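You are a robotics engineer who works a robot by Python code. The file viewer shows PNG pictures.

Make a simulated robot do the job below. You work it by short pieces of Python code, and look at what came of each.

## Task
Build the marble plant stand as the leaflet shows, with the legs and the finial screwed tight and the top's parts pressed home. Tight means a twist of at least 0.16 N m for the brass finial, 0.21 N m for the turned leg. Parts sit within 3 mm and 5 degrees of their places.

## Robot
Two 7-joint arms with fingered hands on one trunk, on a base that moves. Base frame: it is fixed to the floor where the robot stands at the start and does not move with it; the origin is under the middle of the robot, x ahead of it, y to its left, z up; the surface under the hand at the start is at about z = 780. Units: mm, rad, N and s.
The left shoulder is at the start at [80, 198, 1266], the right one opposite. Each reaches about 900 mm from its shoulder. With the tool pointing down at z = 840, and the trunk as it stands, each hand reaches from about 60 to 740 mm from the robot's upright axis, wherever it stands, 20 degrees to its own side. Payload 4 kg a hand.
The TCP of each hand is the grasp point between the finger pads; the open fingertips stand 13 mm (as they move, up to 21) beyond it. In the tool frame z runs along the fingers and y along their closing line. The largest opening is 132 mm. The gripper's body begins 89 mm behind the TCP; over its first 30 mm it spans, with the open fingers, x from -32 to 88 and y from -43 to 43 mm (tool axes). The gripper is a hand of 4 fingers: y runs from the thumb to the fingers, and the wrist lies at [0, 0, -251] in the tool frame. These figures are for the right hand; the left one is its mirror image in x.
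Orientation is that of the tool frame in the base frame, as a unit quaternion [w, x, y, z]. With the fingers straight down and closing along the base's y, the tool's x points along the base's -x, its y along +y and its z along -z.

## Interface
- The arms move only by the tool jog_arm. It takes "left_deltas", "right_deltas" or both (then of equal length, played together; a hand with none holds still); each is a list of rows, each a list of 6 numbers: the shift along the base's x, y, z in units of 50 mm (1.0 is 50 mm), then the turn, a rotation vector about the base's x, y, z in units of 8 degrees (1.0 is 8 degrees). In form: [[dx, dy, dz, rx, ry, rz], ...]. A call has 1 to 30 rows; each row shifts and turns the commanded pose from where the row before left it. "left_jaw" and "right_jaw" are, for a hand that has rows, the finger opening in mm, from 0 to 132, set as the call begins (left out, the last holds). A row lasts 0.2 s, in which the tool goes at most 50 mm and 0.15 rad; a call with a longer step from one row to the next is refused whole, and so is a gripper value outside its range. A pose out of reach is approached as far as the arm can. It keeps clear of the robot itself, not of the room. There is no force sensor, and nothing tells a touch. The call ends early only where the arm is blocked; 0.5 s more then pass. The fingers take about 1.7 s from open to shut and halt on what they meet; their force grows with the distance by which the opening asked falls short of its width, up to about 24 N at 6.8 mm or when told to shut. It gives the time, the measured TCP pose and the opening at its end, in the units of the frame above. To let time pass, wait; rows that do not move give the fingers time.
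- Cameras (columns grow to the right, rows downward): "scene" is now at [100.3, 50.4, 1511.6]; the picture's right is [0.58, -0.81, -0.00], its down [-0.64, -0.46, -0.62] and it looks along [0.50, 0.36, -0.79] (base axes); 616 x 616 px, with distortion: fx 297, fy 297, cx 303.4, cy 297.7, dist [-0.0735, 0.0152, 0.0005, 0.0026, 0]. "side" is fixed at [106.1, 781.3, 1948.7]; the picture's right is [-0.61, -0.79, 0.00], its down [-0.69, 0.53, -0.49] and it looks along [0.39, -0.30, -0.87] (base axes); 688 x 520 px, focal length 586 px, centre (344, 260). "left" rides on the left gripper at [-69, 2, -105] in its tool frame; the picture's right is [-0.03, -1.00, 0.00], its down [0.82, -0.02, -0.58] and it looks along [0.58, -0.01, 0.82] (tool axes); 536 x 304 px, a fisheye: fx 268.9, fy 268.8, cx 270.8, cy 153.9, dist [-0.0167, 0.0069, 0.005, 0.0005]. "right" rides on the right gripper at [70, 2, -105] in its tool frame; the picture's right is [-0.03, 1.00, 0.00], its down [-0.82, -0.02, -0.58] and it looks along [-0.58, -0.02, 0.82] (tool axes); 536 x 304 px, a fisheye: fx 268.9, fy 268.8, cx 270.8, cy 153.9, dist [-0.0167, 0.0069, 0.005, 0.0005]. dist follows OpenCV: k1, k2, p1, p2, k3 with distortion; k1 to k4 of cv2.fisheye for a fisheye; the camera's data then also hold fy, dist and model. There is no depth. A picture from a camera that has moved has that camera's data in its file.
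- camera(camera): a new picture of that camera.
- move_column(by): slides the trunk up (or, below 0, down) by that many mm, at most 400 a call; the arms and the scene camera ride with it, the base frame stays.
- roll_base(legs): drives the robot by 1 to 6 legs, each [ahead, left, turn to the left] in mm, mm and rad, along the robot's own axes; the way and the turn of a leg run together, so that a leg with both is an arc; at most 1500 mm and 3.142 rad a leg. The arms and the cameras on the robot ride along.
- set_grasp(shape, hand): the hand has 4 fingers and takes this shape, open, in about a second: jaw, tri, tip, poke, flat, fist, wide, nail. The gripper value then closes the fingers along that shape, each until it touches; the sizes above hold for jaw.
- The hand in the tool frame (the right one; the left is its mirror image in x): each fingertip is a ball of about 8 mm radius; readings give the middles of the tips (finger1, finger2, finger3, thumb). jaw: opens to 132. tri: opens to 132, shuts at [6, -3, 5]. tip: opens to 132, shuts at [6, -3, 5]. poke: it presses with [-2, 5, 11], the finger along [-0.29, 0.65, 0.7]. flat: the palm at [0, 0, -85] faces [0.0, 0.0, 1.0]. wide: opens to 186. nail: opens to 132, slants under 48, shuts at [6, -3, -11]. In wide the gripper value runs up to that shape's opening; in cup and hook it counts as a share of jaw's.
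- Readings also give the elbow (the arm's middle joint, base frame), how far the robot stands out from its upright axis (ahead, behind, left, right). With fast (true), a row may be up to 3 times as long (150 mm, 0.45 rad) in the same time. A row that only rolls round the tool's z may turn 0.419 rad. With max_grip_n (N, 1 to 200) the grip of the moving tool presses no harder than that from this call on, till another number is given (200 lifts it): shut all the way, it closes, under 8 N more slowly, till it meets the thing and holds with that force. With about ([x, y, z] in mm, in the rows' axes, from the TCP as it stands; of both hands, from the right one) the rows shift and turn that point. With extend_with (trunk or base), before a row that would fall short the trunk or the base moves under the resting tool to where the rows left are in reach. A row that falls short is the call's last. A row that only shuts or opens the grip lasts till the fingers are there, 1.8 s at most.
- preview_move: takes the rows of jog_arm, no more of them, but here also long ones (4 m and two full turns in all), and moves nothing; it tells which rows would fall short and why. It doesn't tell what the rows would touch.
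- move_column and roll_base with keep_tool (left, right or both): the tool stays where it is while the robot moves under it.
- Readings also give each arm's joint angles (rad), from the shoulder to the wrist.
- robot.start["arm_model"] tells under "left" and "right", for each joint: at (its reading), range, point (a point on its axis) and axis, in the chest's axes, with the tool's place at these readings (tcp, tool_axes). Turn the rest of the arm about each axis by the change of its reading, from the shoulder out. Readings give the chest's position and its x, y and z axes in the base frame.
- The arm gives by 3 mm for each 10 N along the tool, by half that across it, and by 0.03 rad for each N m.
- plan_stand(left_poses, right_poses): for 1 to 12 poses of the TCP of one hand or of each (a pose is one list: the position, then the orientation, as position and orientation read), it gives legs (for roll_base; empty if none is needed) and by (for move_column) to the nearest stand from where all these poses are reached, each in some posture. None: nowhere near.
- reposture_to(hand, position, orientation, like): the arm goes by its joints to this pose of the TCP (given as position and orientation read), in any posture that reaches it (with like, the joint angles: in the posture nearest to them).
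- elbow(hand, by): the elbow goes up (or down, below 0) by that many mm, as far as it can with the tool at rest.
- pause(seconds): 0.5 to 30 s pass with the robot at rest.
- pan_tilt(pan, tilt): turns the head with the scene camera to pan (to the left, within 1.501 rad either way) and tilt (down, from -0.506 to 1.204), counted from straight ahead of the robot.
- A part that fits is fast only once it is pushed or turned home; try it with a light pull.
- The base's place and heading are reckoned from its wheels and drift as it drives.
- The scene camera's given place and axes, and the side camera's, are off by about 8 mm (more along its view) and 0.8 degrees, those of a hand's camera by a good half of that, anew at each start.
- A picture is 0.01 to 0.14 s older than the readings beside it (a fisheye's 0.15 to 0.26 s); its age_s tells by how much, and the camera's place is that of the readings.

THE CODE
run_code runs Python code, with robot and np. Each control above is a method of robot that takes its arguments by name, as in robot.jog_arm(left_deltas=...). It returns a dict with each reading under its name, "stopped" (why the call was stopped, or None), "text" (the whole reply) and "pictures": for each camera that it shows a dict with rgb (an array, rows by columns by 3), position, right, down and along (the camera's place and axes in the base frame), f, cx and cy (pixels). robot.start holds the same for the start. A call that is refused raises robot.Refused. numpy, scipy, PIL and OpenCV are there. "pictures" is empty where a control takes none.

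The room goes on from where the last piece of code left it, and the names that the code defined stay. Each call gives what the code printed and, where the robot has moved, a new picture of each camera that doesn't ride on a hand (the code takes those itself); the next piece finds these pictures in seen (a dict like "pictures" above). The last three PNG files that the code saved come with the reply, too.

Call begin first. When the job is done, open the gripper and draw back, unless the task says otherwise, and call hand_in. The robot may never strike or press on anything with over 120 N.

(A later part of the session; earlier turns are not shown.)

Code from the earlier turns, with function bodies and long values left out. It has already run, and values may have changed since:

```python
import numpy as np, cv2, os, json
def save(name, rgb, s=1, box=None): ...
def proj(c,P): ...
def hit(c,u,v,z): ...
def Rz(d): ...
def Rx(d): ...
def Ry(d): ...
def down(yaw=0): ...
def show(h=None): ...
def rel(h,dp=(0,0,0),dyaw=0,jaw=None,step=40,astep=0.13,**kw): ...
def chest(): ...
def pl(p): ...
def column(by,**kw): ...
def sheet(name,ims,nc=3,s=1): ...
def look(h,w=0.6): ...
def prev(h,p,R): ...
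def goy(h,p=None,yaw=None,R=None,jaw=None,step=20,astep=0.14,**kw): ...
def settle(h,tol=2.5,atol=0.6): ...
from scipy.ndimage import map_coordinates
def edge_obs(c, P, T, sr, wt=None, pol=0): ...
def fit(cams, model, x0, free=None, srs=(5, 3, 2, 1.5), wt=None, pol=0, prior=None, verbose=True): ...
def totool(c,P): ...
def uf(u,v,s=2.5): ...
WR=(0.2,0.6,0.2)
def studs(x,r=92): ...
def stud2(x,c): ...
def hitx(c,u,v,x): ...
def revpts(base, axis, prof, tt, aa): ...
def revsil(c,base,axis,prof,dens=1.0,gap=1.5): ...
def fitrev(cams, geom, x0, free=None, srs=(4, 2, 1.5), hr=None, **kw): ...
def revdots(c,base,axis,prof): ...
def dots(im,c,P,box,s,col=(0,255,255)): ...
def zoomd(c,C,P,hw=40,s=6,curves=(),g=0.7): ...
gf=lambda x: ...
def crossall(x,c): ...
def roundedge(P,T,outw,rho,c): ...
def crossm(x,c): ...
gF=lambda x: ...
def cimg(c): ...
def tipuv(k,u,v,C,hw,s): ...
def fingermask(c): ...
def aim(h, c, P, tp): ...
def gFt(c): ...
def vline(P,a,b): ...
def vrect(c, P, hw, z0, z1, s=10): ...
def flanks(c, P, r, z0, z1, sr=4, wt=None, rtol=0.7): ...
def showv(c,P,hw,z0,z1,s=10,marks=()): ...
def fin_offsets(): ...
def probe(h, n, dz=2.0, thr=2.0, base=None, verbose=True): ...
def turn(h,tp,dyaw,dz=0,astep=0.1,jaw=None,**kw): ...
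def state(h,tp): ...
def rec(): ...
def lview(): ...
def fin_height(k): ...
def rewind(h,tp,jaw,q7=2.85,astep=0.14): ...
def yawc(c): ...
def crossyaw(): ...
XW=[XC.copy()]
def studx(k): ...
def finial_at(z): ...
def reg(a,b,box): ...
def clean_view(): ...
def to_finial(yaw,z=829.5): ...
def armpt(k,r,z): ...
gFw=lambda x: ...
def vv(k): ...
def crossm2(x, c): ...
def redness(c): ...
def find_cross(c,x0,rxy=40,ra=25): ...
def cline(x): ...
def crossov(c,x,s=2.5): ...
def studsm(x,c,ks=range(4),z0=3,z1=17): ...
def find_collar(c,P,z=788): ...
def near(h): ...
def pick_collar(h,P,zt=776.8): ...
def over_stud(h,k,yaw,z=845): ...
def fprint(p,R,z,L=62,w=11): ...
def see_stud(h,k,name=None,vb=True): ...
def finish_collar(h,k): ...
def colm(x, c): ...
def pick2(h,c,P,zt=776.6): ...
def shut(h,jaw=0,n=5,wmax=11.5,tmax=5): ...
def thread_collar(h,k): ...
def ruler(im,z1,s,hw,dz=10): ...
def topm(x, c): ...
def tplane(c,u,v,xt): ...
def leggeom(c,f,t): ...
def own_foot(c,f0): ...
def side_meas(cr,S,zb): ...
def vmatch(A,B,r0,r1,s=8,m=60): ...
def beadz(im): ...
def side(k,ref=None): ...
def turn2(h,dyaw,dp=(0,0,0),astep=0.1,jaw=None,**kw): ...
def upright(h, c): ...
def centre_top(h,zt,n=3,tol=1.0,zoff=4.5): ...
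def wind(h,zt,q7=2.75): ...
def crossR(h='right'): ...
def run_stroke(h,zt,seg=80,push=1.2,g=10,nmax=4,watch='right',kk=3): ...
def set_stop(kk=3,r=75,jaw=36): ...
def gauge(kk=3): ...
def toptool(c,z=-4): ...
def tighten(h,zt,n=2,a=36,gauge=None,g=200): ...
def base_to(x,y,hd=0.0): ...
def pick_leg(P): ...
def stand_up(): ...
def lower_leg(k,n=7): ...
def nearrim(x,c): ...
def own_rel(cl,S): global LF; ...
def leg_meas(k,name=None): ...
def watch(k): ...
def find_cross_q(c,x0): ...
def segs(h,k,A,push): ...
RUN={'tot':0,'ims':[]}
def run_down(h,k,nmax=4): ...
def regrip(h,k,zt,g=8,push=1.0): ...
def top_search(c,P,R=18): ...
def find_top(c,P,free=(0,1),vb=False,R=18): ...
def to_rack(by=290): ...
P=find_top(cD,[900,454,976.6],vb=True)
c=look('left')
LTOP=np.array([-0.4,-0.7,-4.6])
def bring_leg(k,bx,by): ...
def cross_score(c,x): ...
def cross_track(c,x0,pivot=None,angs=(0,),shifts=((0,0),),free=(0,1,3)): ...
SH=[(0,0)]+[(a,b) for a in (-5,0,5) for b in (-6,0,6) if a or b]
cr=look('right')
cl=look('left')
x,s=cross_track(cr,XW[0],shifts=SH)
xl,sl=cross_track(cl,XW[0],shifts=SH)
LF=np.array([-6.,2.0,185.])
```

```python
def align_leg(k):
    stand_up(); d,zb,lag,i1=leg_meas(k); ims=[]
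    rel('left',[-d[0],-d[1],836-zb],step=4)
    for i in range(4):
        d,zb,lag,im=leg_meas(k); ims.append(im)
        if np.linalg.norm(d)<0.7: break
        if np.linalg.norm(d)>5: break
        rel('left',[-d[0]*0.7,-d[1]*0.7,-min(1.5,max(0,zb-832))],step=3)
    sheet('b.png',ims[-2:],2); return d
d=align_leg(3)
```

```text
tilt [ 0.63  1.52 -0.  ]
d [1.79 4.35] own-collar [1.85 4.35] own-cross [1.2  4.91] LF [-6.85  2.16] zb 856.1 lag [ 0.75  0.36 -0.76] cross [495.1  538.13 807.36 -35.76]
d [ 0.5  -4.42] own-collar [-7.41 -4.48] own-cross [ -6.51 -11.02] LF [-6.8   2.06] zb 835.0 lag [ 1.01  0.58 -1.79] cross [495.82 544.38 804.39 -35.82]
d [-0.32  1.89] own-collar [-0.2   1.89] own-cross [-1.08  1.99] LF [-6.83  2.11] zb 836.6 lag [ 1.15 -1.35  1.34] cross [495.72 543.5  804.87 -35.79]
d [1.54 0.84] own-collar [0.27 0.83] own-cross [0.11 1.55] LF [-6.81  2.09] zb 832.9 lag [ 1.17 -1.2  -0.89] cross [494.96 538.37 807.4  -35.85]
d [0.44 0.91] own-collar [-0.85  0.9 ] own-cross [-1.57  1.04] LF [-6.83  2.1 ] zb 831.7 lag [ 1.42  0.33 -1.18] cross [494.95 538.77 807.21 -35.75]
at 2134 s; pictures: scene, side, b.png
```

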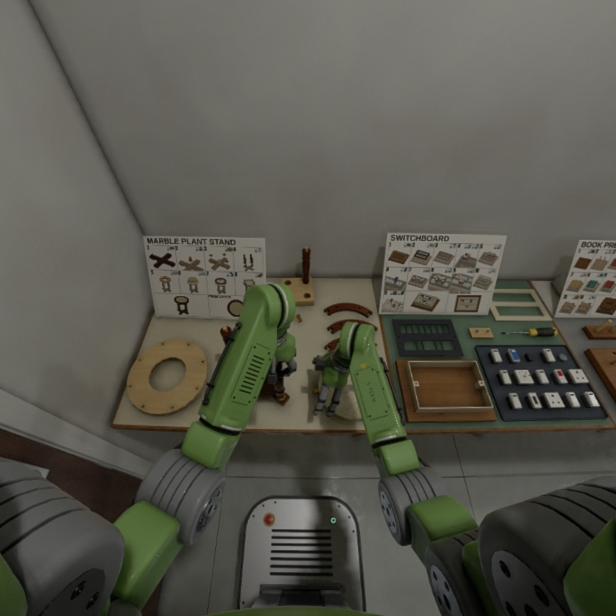

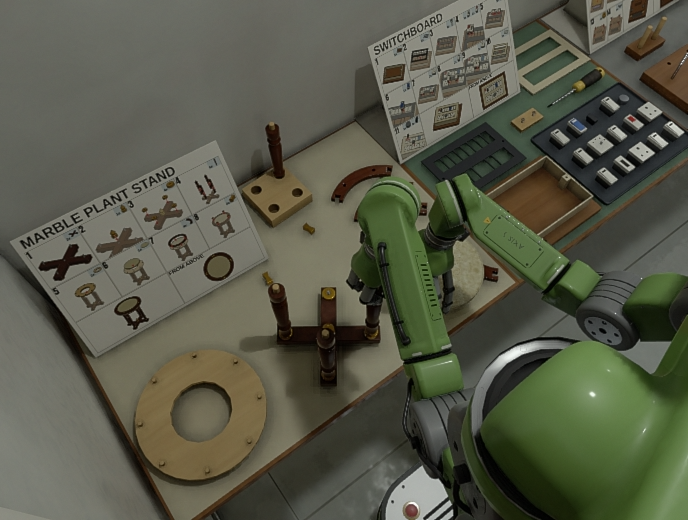

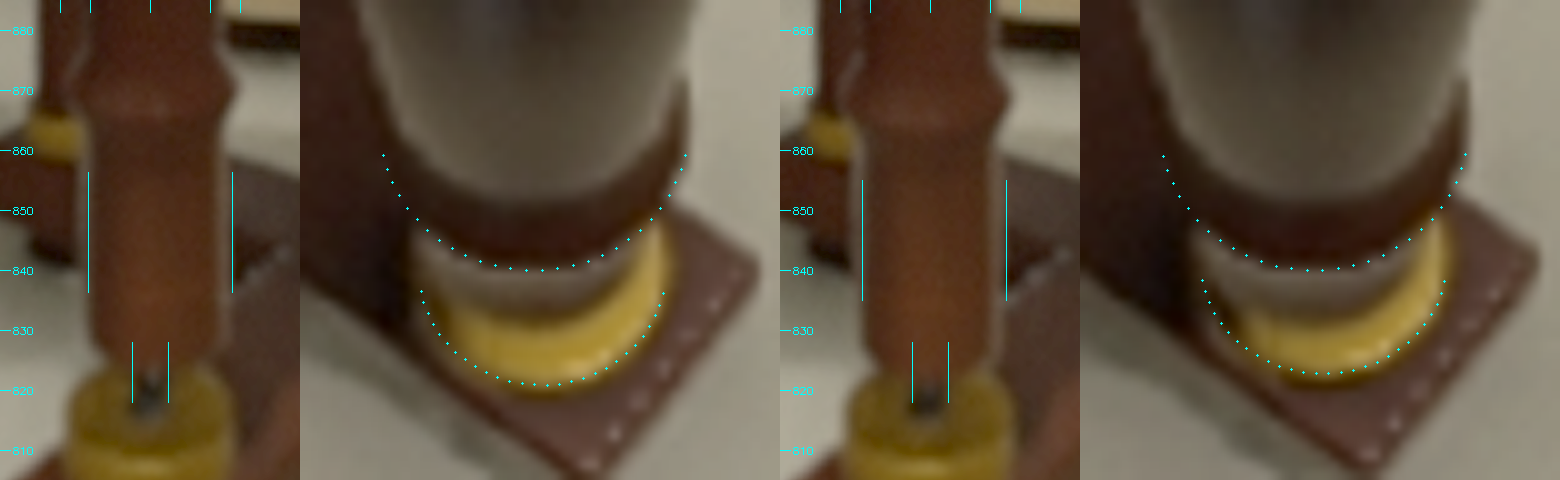

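```python
rel('left',[0.5,-0.8,0]); print(lower_leg(3))
```

```text
d [0.87 0.48] own-collar [-0.41  0.47] own-cross [-1.12  1.03] LF [-6.83  2.13] zb 831.0 lag [ 1.58  1.12 -1.93] cross [495.05 539.15 807.04 -35.76]
d [ 0.91 -0.76] own-collar [-0.22 -0.77] own-cross [-0.67  0.23] LF [-6.8   2.11] zb 828.7 lag [ 1.41  0.18 -2.18] cross [495.03 538.84 807.16 -35.8 ]
d [ 0.56 -0.46] own-collar [-0.38 -0.47] own-cross [-0.88 -0.34] LF [-6.84  1.83] zb 828.6 lag [ 1.45 -0.99 -0.31] cross [495.47 541.75 805.79 -35.77]
d [-0.25  0.37] own-collar [-0.54  0.36] own-cross [-1.2   0.94] LF [-6.58  1.1 ] zb 825.0 lag [ 0.93 -0.83 -1.92] cross [495.36 540.85 806.17 -35.78]
d [0.62 0.35] own-collar [-0.37  0.35] own-cross [-1.05  0.6 ] LF [-7.58  1.17] zb 824.3 lag [ 0.   -0.49 -0.55] cross [494.65 539.11 806.63 -36.29]
d [0.7  0.03] own-collar [-0.33  0.02] own-cross [-0.88  0.36] LF [-7.9   1.44] zb 824.0 lag [ 0.14 -0.3   1.16] cross [494.72 539.83 806.39 -36.33]
(np.float64(824.0235206826477), np.float64(3.0963358709147997))
at 2141 s; pictures: scene, side, a.png
```

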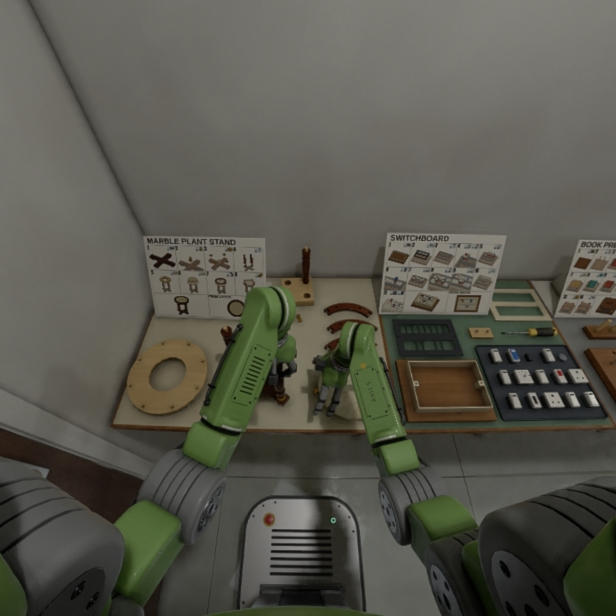

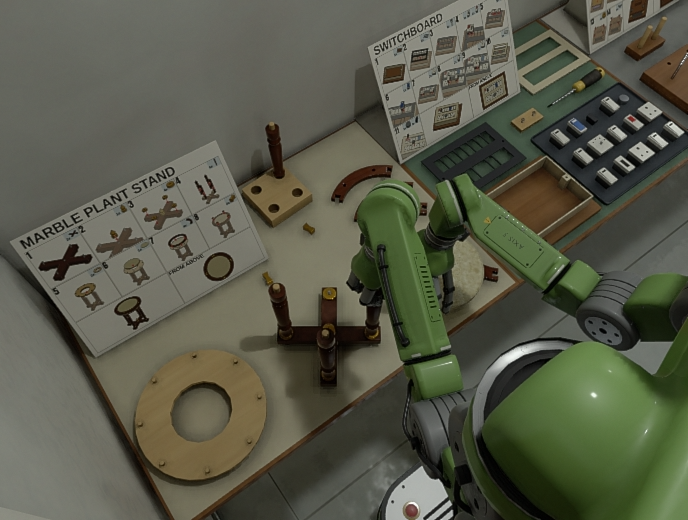

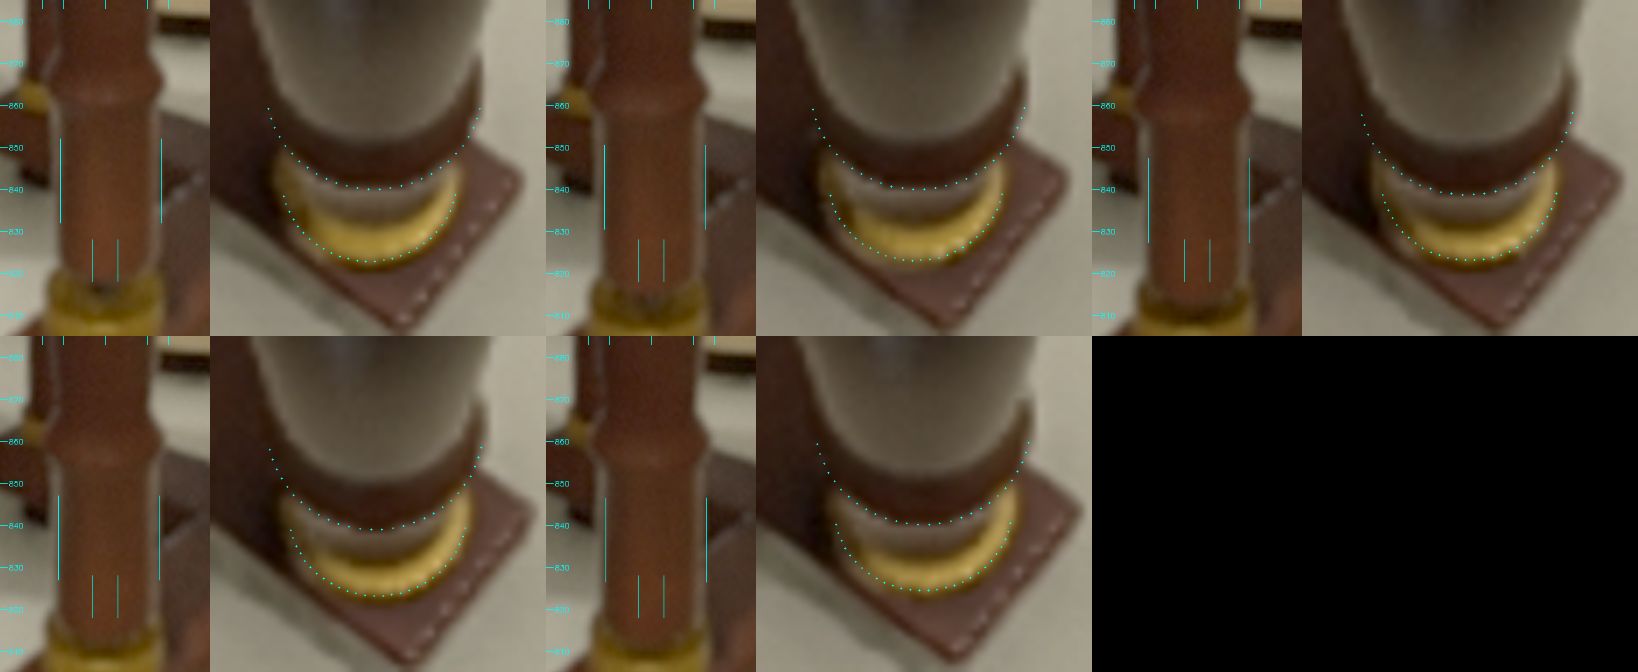

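```python
def yellow(c):
    im=cv2.GaussianBlur(c['rgb'].astype(np.float32),(0,0),0.7)+1.5
    return (np.clip((0.55-im[...,2]/im[...,1])/0.15,0,1)*np.clip((im[...,1]/im[...,0]-0.6)/0.08,0,1)).astype(np.float32)
def by_brass(c,x0,pivot,angs=np.arange(-32,8.1,1.),R=8):
    Y=yellow(c); x0=np.array(x0,float); v=c['position']-x0[:3]; a=np.arctan2(v[1],v[0]); u=np.array([np.cos(a),np.sin(a),0]); w=np.array([-u[1],u[0],0]); Z=np.array([0,0,1.])
    band=np.array([13.5*(np.cos(t)*u+np.sin(t)*w)+z*Z for t in np.linspace(-1.3,1.3,9) for z in (2.5,7)])
    out=np.array([s*19*w+z*Z for s in (-1,1) for z in (3,7)]+[17*u-4*Z])
    fin=np.array([s*w+z*Z for z in (5,10,24,30) for s in (-8,0,8)]); fo=np.array([s*17*w+z*Z for s in (-1,1) for z in (8,26)])
    g=np.arange(-R,R+.1,1.0); G=np.stack(np.meshgrid(g,g,indexing='ij'),-1).reshape(-1,2); G=np.c_[G,np.zeros(len(G))]; best=(-9,)
    for an in angs:
        y=x0.copy(); S=studs(y,89)[pivot]; y[:3]=S+Rz(an)@(y[:3]-S); y[3]+=an; Ss=studs(y,89)
        Pp=np.vstack([s+band for s in Ss]+[y[:3]+fin]); Pn=np.vstack([s+out for s in Ss]+[y[:3]+fo])
        f=lambda Q:(lambda uv:map_coordinates(Y,[uv[...,1],uv[...,0]],order=1,mode='constant').mean(1))(proj(c,G[:,None]+Q[None]))
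        s=f(Pp)-0.6*f(Pn)-0.0003*(G**2).sum(1); i=s.argmax()
        if s[i]>best[0]: y[:3]+=G[i]; best=(s[i],y)
    return best[1],best[0]
def watch(k):
    cr=look('right',0.0); xb,sb=by_brass(cr,XW[0],k); xr,s=cross_track(cr,xb)
    if abs(xr[3]-xb[3])>3 or np.linalg.norm(xr[:2]-xb[:2])>7: xr=xb
    S=studs(xr,89)[k]; im,_=vrect(cr,S,20,800,890,8); dy=xr[3]-XW[0][3]; XW[0]=xr; RUN['cr']=cr
    with np.errstate(all='ignore'): b=beadz(im)[0]
    if sb<0.35: save('a.png',crossov(cr,xr)); raise Exception('cross lost %.2f'%sb)
    return dy,b,S,im
h='left'; RUN={'tot':0,'ims':[],'fine':1250}; print(by_brass(look('right'),XW[0],3)); print(watch(3)[:3],XW[0]); c=look(h)
segs(h,3,c['kp'].copy(),0); rel(h,[0,0,1.5]); run_down(h,3,2)
```

```text
(array([494.27, 539.91, 809.  , -35.75, 108.83,  16.97,  20.  ]), np.float64(0.5465971159934998))
(np.float64(-0.4951597939610082), np.float64(855.98), array([441.07, 462.71, 809.  ])) [493.7  534.48 809.   -36.25 108.83  16.97  20.  ]
  80 off [-0.2  0.1] z 1009.1 w 5.8 dyaw -0.1 bead 856.0 stud [441.2 462.6]
 160 off [0.1 0. ] z 1008.7 w 5.8 dyaw 0.9 bead 855.9 stud [441.3 462.2]
 221 off [ 1.1 -1.1] z 1008.1 w 5.8 dyaw 0.3 bead 855.2 stud [441.5 462.2]
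top [ 442.02  459.69 1012.38] tool [ 0.24  0.54 -5.61] w 3.7
 301 off [0.1 1.4] z 1005.3 w 2.4 dyaw -0.2 bead 855.5 stud [442.  460.8]
 381 off [1.4 2.1] z 1005.4 w 1.6 dyaw -0.1 bead 855.4 stud [441.7 460.9]
 461 off [-0.4 -1.1] z 1005.5 w 2.2 dyaw -0.4 bead 855.0 stud [440.8 459.5]
 541 off [-0.9 -1. ] z 1005.3 w 1.6 dyaw 0.4 bead 854.8 stud [440.5 458.8]
top [ 442.97  457.38 1011.5 ] tool [-0.34 -0.29 -3.53] w 7.0
 621 off [-0.7 -0.1] z 1006.6 w 7.3 dyaw -0.7 bead 854.7 stud [439.8 457.2]
 701 off [-0.5 -0.9] z 1005.9 w 6.4 dyaw 0.2 bead 854.4 stud [441.3 458.1]
 781 off [-0.6 -1.3] z 1006.1 w 7.0 dyaw 0.4 bead 854.2 stud [442.7 457.9]
 861 off [-0.6  0.5] z 1006.4 w 6.4 dyaw -0.0 bead 853.7 stud [442.7 457.8]
 875 off [-1.   0.2] z 1005.9 w 6.9 dyaw -0.0 bead 853.9 stud [441.7 457.1]
at 2229 s; pictures: scene, side, a.png, b.png
```

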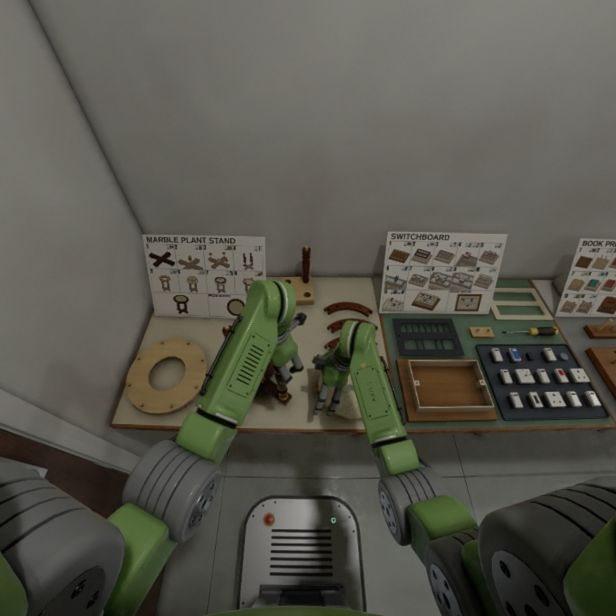

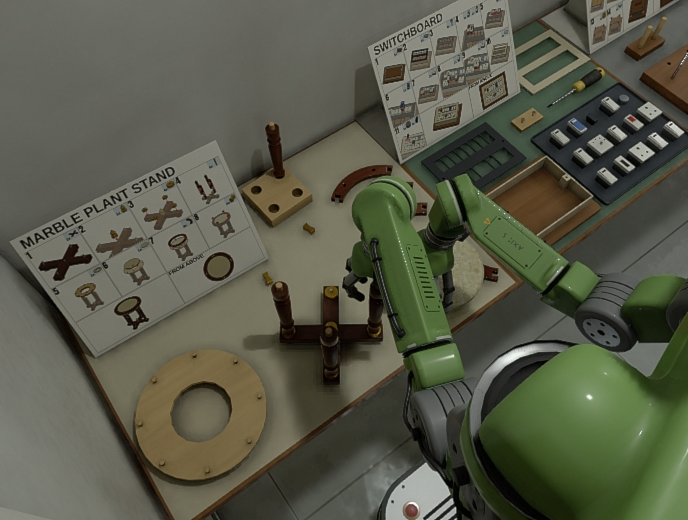

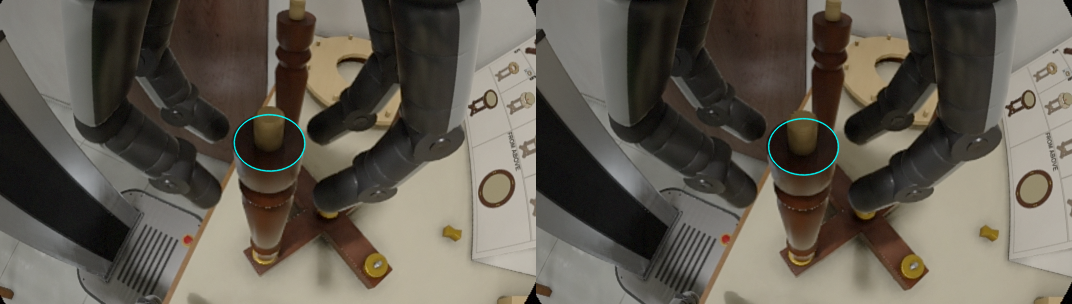

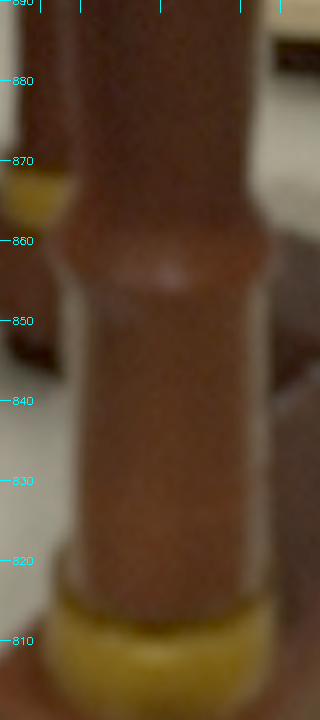

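```python
run_down('left',3,3); print(XW[0])
```

```text
top [ 442.43  457.61 1010.57] tool [ 0.78 -0.49 -3.6 ] w 8.3
 955 off [-1.4 -0.5] z 1007.3 w 7.8 dyaw -1.4 bead 854.2 stud [439.8 458.4]
1035 off [ 1.  -0.9] z 1008.4 w 7.9 dyaw 0.5 bead 854.5 stud [442.5 458.8]
1115 off [ 1.5 -0.8] z 1008.1 w 7.9 dyaw 0.7 bead 855.0 stud [443.8 457.3]
1195 off [-0.  -1.2] z 1007.7 w 7.6 dyaw -1.1 bead 853.8 stud [439.4 455.6]
top [ 442.37  453.19 1009.68] tool [-0.37 -0.03 -5.2 ] w 6.9
1275 off [-0.2 -0.8] z 1003.9 w 7.8 dyaw 0.2 bead 852.3 stud [439.2 451.4]
1300 off [-0.7 -0.3] z 1004.3 w 8.1 dyaw -0.2 bead 852.7 stud [439.  452.3]
1325 off [-1.   0.3] z 1004.4 w 7.9 dyaw -0.7 bead 852.9 stud [437.9 454. ]
1350 off [-0.2  0.2] z 1004.4 w 7.4 dyaw 0.1 bead 852.7 stud [438.2 454.1]
1375 off [-1.1 -1.4] z 1004.0 w 8.0 dyaw 0.2 bead 852.5 stud [438.6 453.6]
1400 off [ 0.4 -1.4] z 1004.3 w 7.7 dyaw 0.2 bead 852.9 stud [439.5 453.7]
1425 off [1.1 1.9] z 1002.1 w 7.8 dyaw 0.6 bead 851.8 stud [443.3 454.7]
1450 off [0.7 1.1] z 1002.1 w 7.9 dyaw 0.2 bead 852.1 stud [444.7 457.1]
1475 off [0.7 1.8] z 1002.1 w 8.1 dyaw -0.1 bead 852.1 stud [444.4 456.8]
1500 off [-1.1  0.5] z 1001.8 w 6.3 dyaw -8.6 bead 851.5 stud [441.7 455.9]
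SEATED
[504.7  518.79 809.   -45.08 108.83  16.97  20.  ]
at 2305 s; pictures: scene, side, a.png, b.png
```

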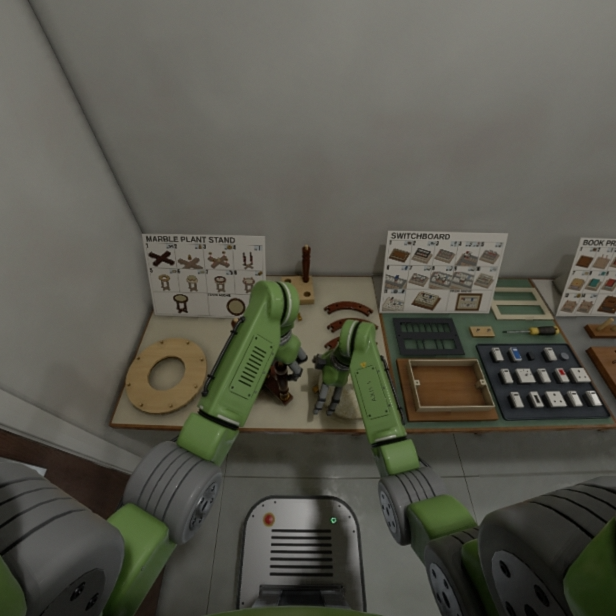

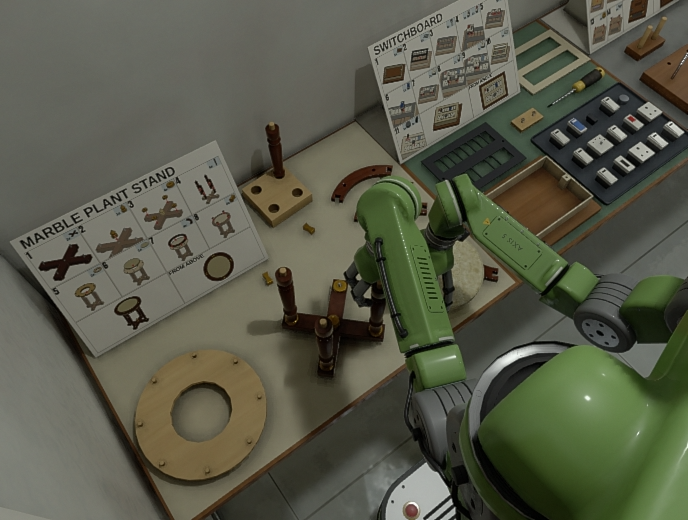

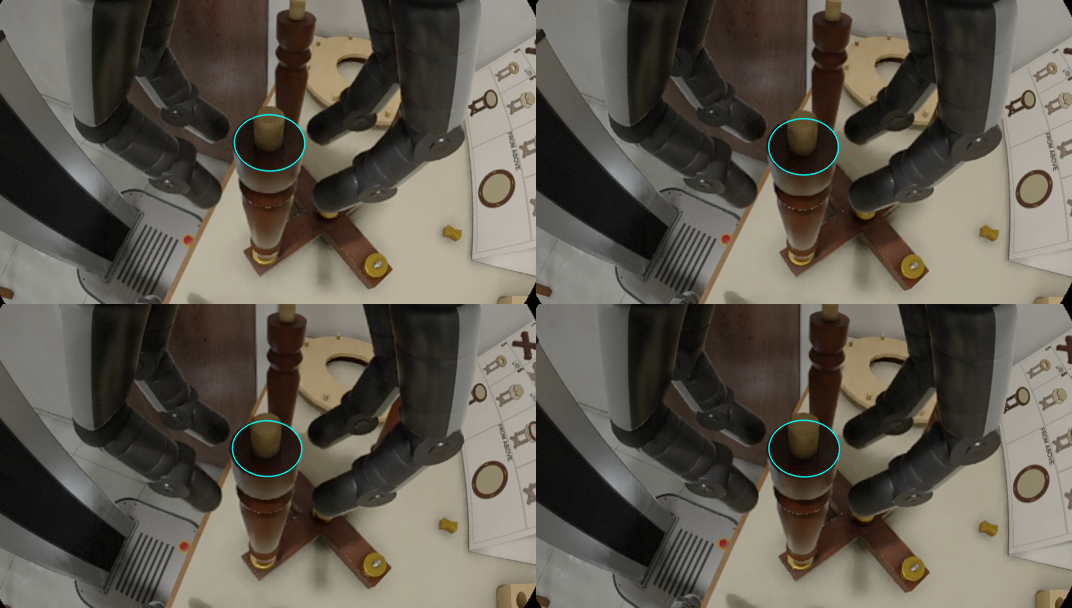

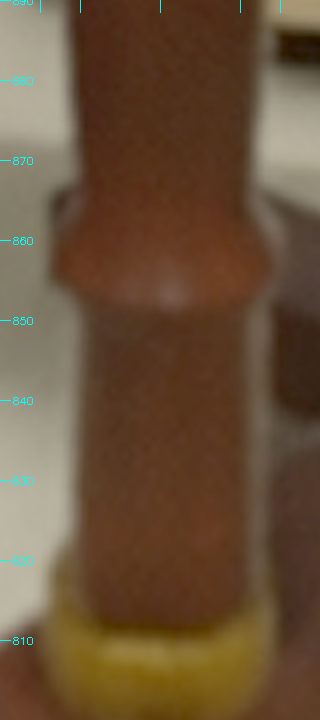

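```python
to_rack(250)
h='left'; goy(h,[830,390,1016],R=Ry(-3.5)@down(180),jaw=30,step=10); settle(h); cD=look(h); show()
P=find_top(cD,[897,390,976.6],vb=True); print('table back edge',hit(cD,*uf(670,430),780))
prev(h,[P[0],P[1],970],Ry(-3.5)@down(180))
LTOP=pick_leg(P)
```

```text
base [215.7, 251.6, 0.004] None
left [ 830.5  389.3 1015.3] yaw -179.8 z [0.06, 0.0, -0.998] w 31.4 jaw q [-0.12, 0.36, 0.72, 0.85, 2.22, 2.4, 0.78]
right [658.  -38.3 961.4] yaw 60.0 z [0.007, -0.0, -1.0] w 130.6 jaw q [0.25, -0.31, 0.92, 1.38, 2.05, 2.64, -0.82]
base [215.5, 251.8, 0.004] chest [217.9, 248.2, 1396.4] t 2324.3 out [662.0, 275.0, 275.0, 376.0]
search [899.22 389.37 976.6 ] score 2.00 fit [899.94 389.36 976.6 ]
table back edge [977.54 390.74 780.  ]
every row is in reach
left fingertips at the last pose, as now bent (base frame): [[883.0, 367.0, 964.0], [919.0, 367.0, 966.0], [919.0, 413.0, 966.0], [882.0, 413.0, 964.0]]
[902.02 389.34 976.6 ] [  0.25   0.35 -40.66]
[901.6  389.86 976.6 ] [  0.07   0.11 -16.38]
[900.63 389.66 976.6 ] [-0.31  1.39 -4.25]
[900.94 390.45 976.6 ] [-0.92  0.37 -4.97]
6.9 [[-17.9, 9.4, 5.7], [18.4, 7.0, 3.7], [18.4, -7.1, 4.0], [-20.7, -10.2, 3.6]]
held top [-1.86 -0.67 -4.04] 6.6 [ 900.2   389.07 1011.95]
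at 2339 s; pictures: scene, side, a.png
```

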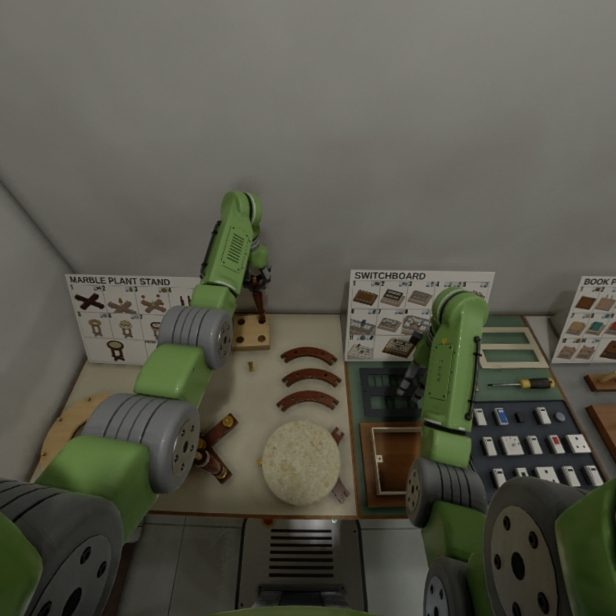

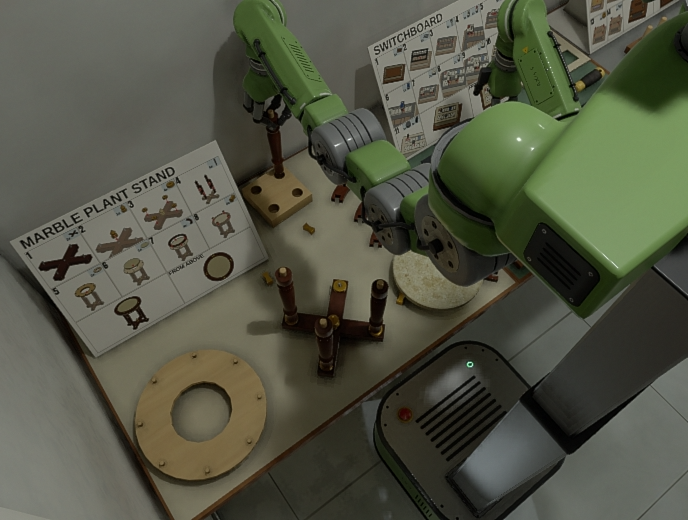

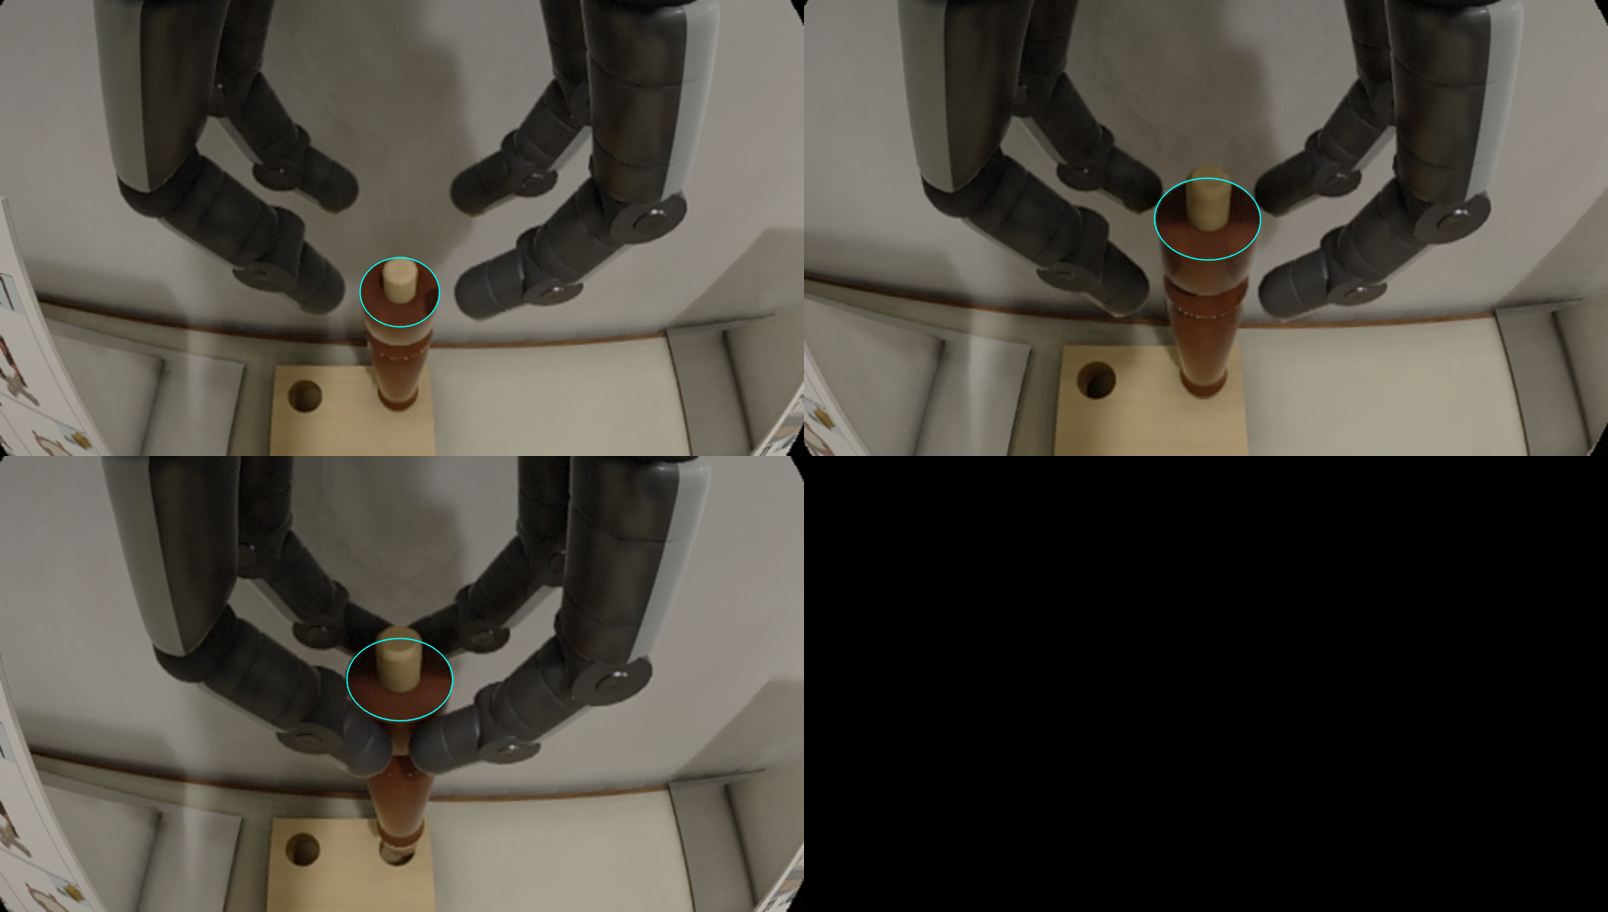

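```python
LTOP=np.array([-1.2,-0.6,-3.2]); LF=np.array([-10.,1.0,186.5])
def seed_foot(cl):
    global LF
    f=np.log(cv2.GaussianBlur(cl['rgb'].astype(np.float32),(0,0),0.6)[...,1]+4); best=(-9,)
    for dx in np.arange(-9,9.1,0.5):
        for dy in np.arange(-7,7.1,0.5):
            L=LF+[dx,dy,0]; B,ax,_=leggeom(cl,L,LTOP); Bd=B+40*ax; v=[]
            for r in (12.3,15.5):
                uv=proj(cl,nearrim([*Bd,r],cl)[0][4:-4]); v.append(map_coordinates(f,[uv[:,1],uv[:,0]],order=1))
            s=np.minimum(v[1]-v[0],0.6).mean()
            if s>best[0]: best=(s,L)
    LF=best[1]; print('seed',best)
def bring_leg(k,bx,by,hy):
    h='left'; S=studs(XW[0],89)[k]
    rel(h,[-75,-3,4],step=8); rel(h,[-50,-50,0],step=8); column(1430-chest()[0][2]); goy(h,[760,hy,1042],step=8)
    base_to(bx,by); goy(h,[S[0]+8,S[1],1042],step=8)
    goy('right',[S[0]+6,S[1]-240,950],90,step=15); goy('right',[S[0]+6,S[1]-165,905],R=Rx(8)@down(90),step=12,astep=0.08); goy('right',[S[0]+6,S[1]-120,875],R=Rx(15)@down(90),step=8,astep=0.06)
    cr=look('right'); cl=look('left'); xb,sb=by_brass(cr,XW[0],k,np.arange(-4,4.1),12); x,s=cross_track(cr,xb,shifts=SH); xl,sl=cross_track(cl,x,shifts=SH); print(xb,sb,x,s,xl,sl); XW[0]=x
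    sheet('a.png',[crossov(cr,x,1.5),crossov(cl,xl,1.5)],2); seed_foot(cl)
bring_leg(0,80,400,300); d,zb,lag,im=leg_meas(0,'b.png')
```

```text
base [77.5, 400.5, -0.003] None
[502.61 524.68 809.   -44.08 108.83  16.97  20.  ] 0.38500170469284056 [506.17 518.8  809.   -44.14 108.83  16.97  20.  ] 10.29647088129547 [505.03 517.46 809.   -45.61 108.83  16.97  20.  ] 12.42113948704754
seed (np.float32(0.6000001), array([ -6. ,   0.5, 186.5]))
d [2.89 1.31] own-collar [16.11  1.28] own-cross [14.22  1.28] LF [-5.04  1.53] zb 854.3 lag [ 1.93  0.01 -1.24] cross [506.03 518.81 809.   -44.2 ]
at 2358 s; pictures: scene, side, a.png, b.png
```

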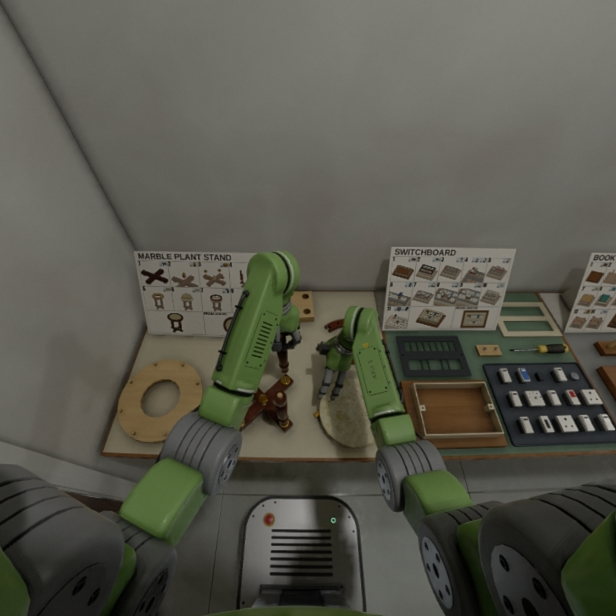

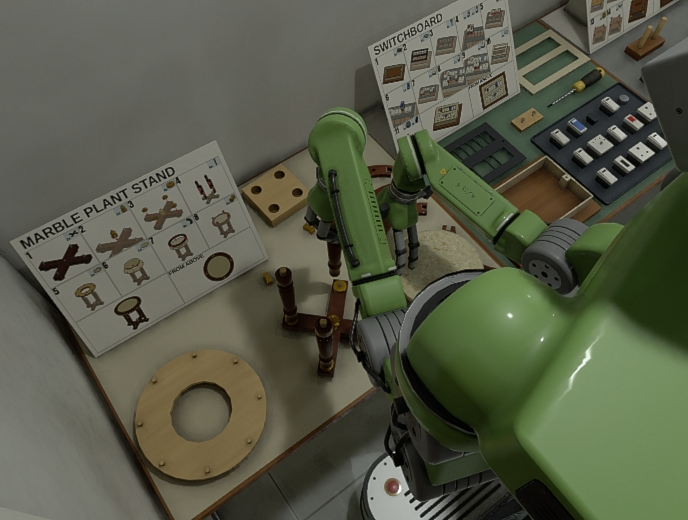

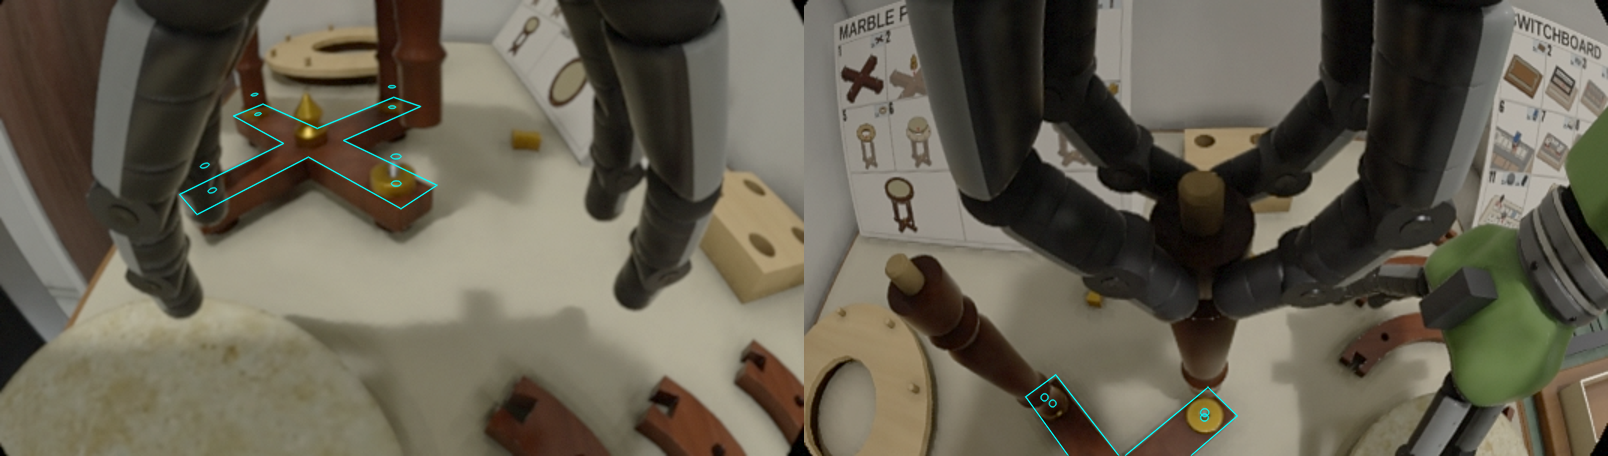

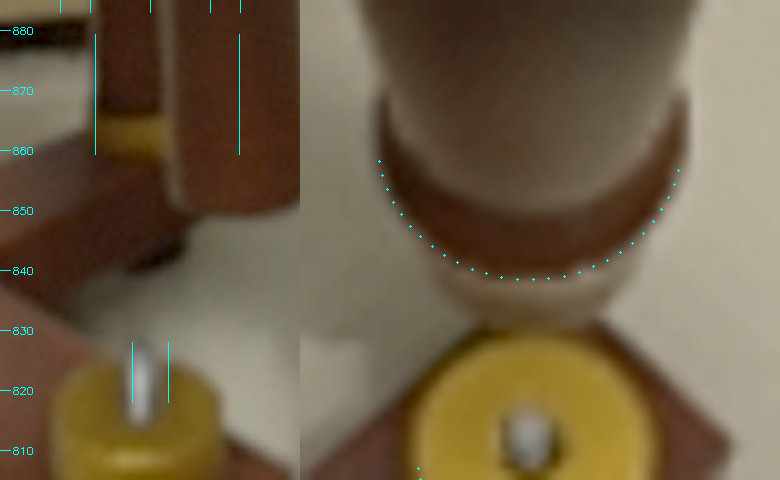

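```python
goy('right',[615,345,880],R=Rx(15)@down(108),step=8,astep=0.06)
stand_up(); cl=look('left'); xl,sl=cross_track(cl,[505,517.5,809,-45.3,108.83,16.97,20.],shifts=SH); S=studs(xl,89)[0]; B,C,io=own_rel(cl,S); print(B,C,S,LF)
rel('left',[*(C-B)[:2],838-B[2]],step=4)
cr=look('right'); xb,sb=by_brass(cr,xl,0,np.arange(-3,3.1),8); x,s=cross_track(cr,xl,shifts=SH); print(xb,sb,x,s); XW[0]=x; save('a.png',crossov(cr,x,2))
d,zb,lag,im=leg_meas(0,'b.png')
```

```text
tilt [ 0.52  2.19 -0.  ]
[577.25 456.79 854.99] [567.08 453.29 817.  ] [567.18 453.89 809.  ] [ -4.82   1.53 186.5 ]
[500.78 524.35 809.   -45.48 108.83  16.97  20.  ] 0.422422128200531 [503.86 518.21 809.   -44.82 108.83  16.97  20.  ] 16.95870991726213
d [ 1.13 -1.57] own-collar [ 0.55 -1.58] own-cross [-0.4  -2.08] LF [-4.61  1.44] zb 838.0 lag [ 1.2  -1.14 -0.41] cross [502.86 520.87 807.64 -44.73]
at 2365 s; pictures: scene, side, a.png, b.png
```

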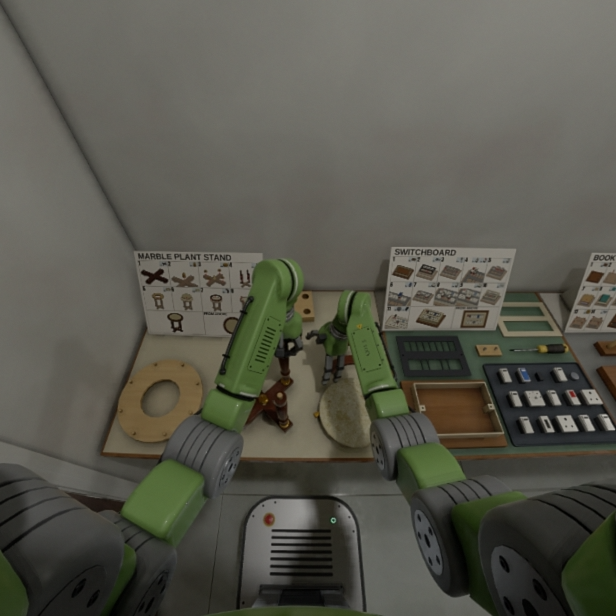

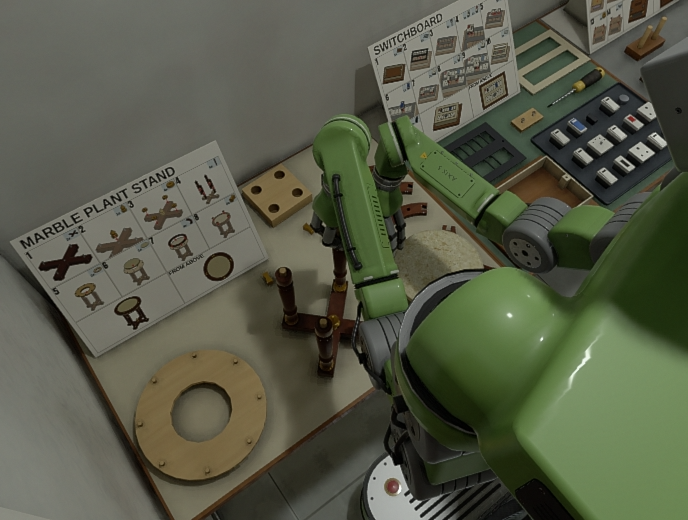

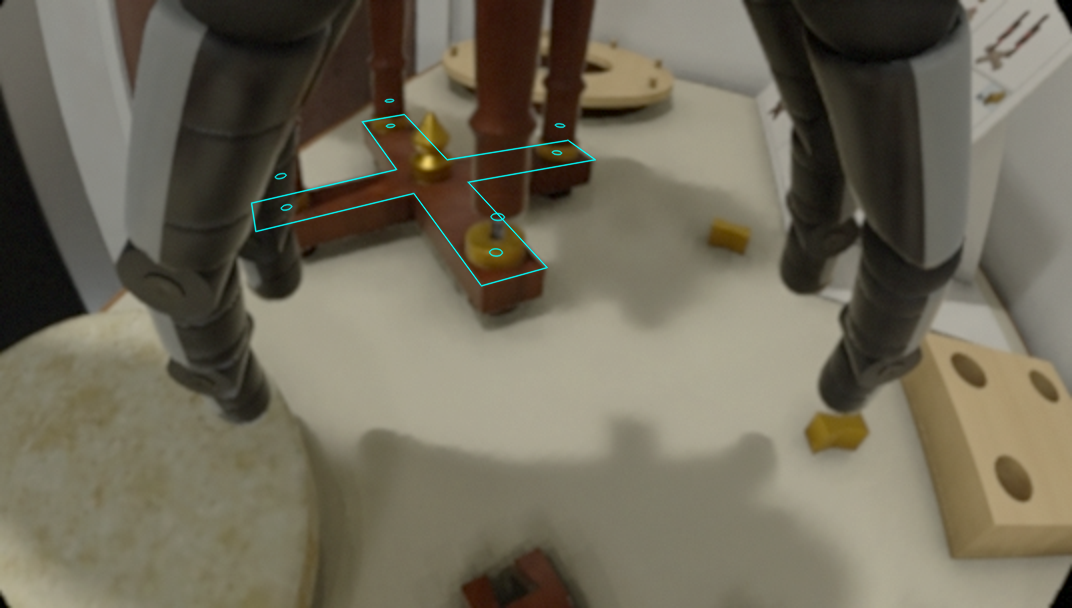

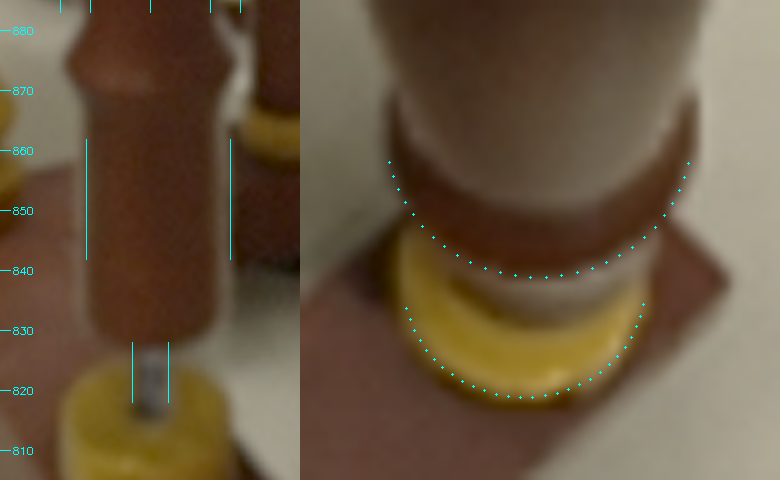

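```python
rel('left',[-0.8,1.7,-4],step=3); d,zb,lag,im=leg_meas(0,'b.png')
if np.linalg.norm(d)>0.9: rel('left',[-d[0]*.6,-d[1]*.6,0]); d,zb,lag,im=leg_meas(0,'b.png')
print(lower_leg(0))
```

```text
d [0.15 1.01] own-collar [-0.95  1.01] own-cross [-1.82  0.31] LF [-4.59  1.66] zb 835.2 lag [ 1.47 -0.17  0.76] cross [502.95 520.72 807.73 -44.76]
d [0.11 0.32] own-collar [-1.07  0.32] own-cross [-2.07 -0.23] LF [-4.69  1.46] zb 834.2 lag [ 1.19 -0.2  -0.21] cross [503.02 520.39 807.89 -44.74]
d [0.21 0.34] own-collar [-1.1   0.34] own-cross [-2.   -0.26] LF [-4.68  1.43] zb 834.2 lag [ 1.19 -0.2  -0.26] cross [503.   520.64 807.72 -44.78]
d [-0.39  1.06] own-collar [-1.29  1.06] own-cross [-2.18  0.55] LF [-4.61  1.38] zb 830.5 lag [ 1.42 -0.21 -0.98] cross [502.94 520.83 807.62 -44.76]
d [0.23 2.27] own-collar [-0.46  2.27] own-cross [-1.49  1.79] LF [-3.71 -0.43] zb 828.9 lag [ 0.02 -0.17 -0.64] cross [503.07 520.45 807.77 -44.74]
d [0.7  2.02] own-collar [-0.23  2.02] own-cross [-1.07  1.6 ] LF [-3.71  0.18] zb 826.6 lag [ 1.07  0.3  -0.88] cross [502.93 520.78 807.66 -44.77]
d [-1.17  1.48] own-collar [-0.59  1.48] own-cross [-2.01  0.63] LF [-4.8  -0.38] zb 825.9 lag [ 2.4  -0.57  0.46] cross [504.   518.92 809.16 -44.34]
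d [-0.68  1.52] own-collar [-0.35  1.52] own-cross [-1.67  0.89] LF [-5.27 -0.46] zb 825.0 lag [ 2.81 -0.76  1.6 ] cross [503.61 519.52 809.37 -44.41]
d [0.12 1.63] own-collar [-0.07  1.63] own-cross [-1.29  1.14] LF [-6.25 -0.69] zb 824.1 lag [ 3.16 -0.65  2.71] cross [503.07 520.17 808.9  -44.55]
(np.float64(824.1412609108945), np.float64(2.9719990981777755))
at 2375 s; pictures: scene, side, b.png, a.png
```

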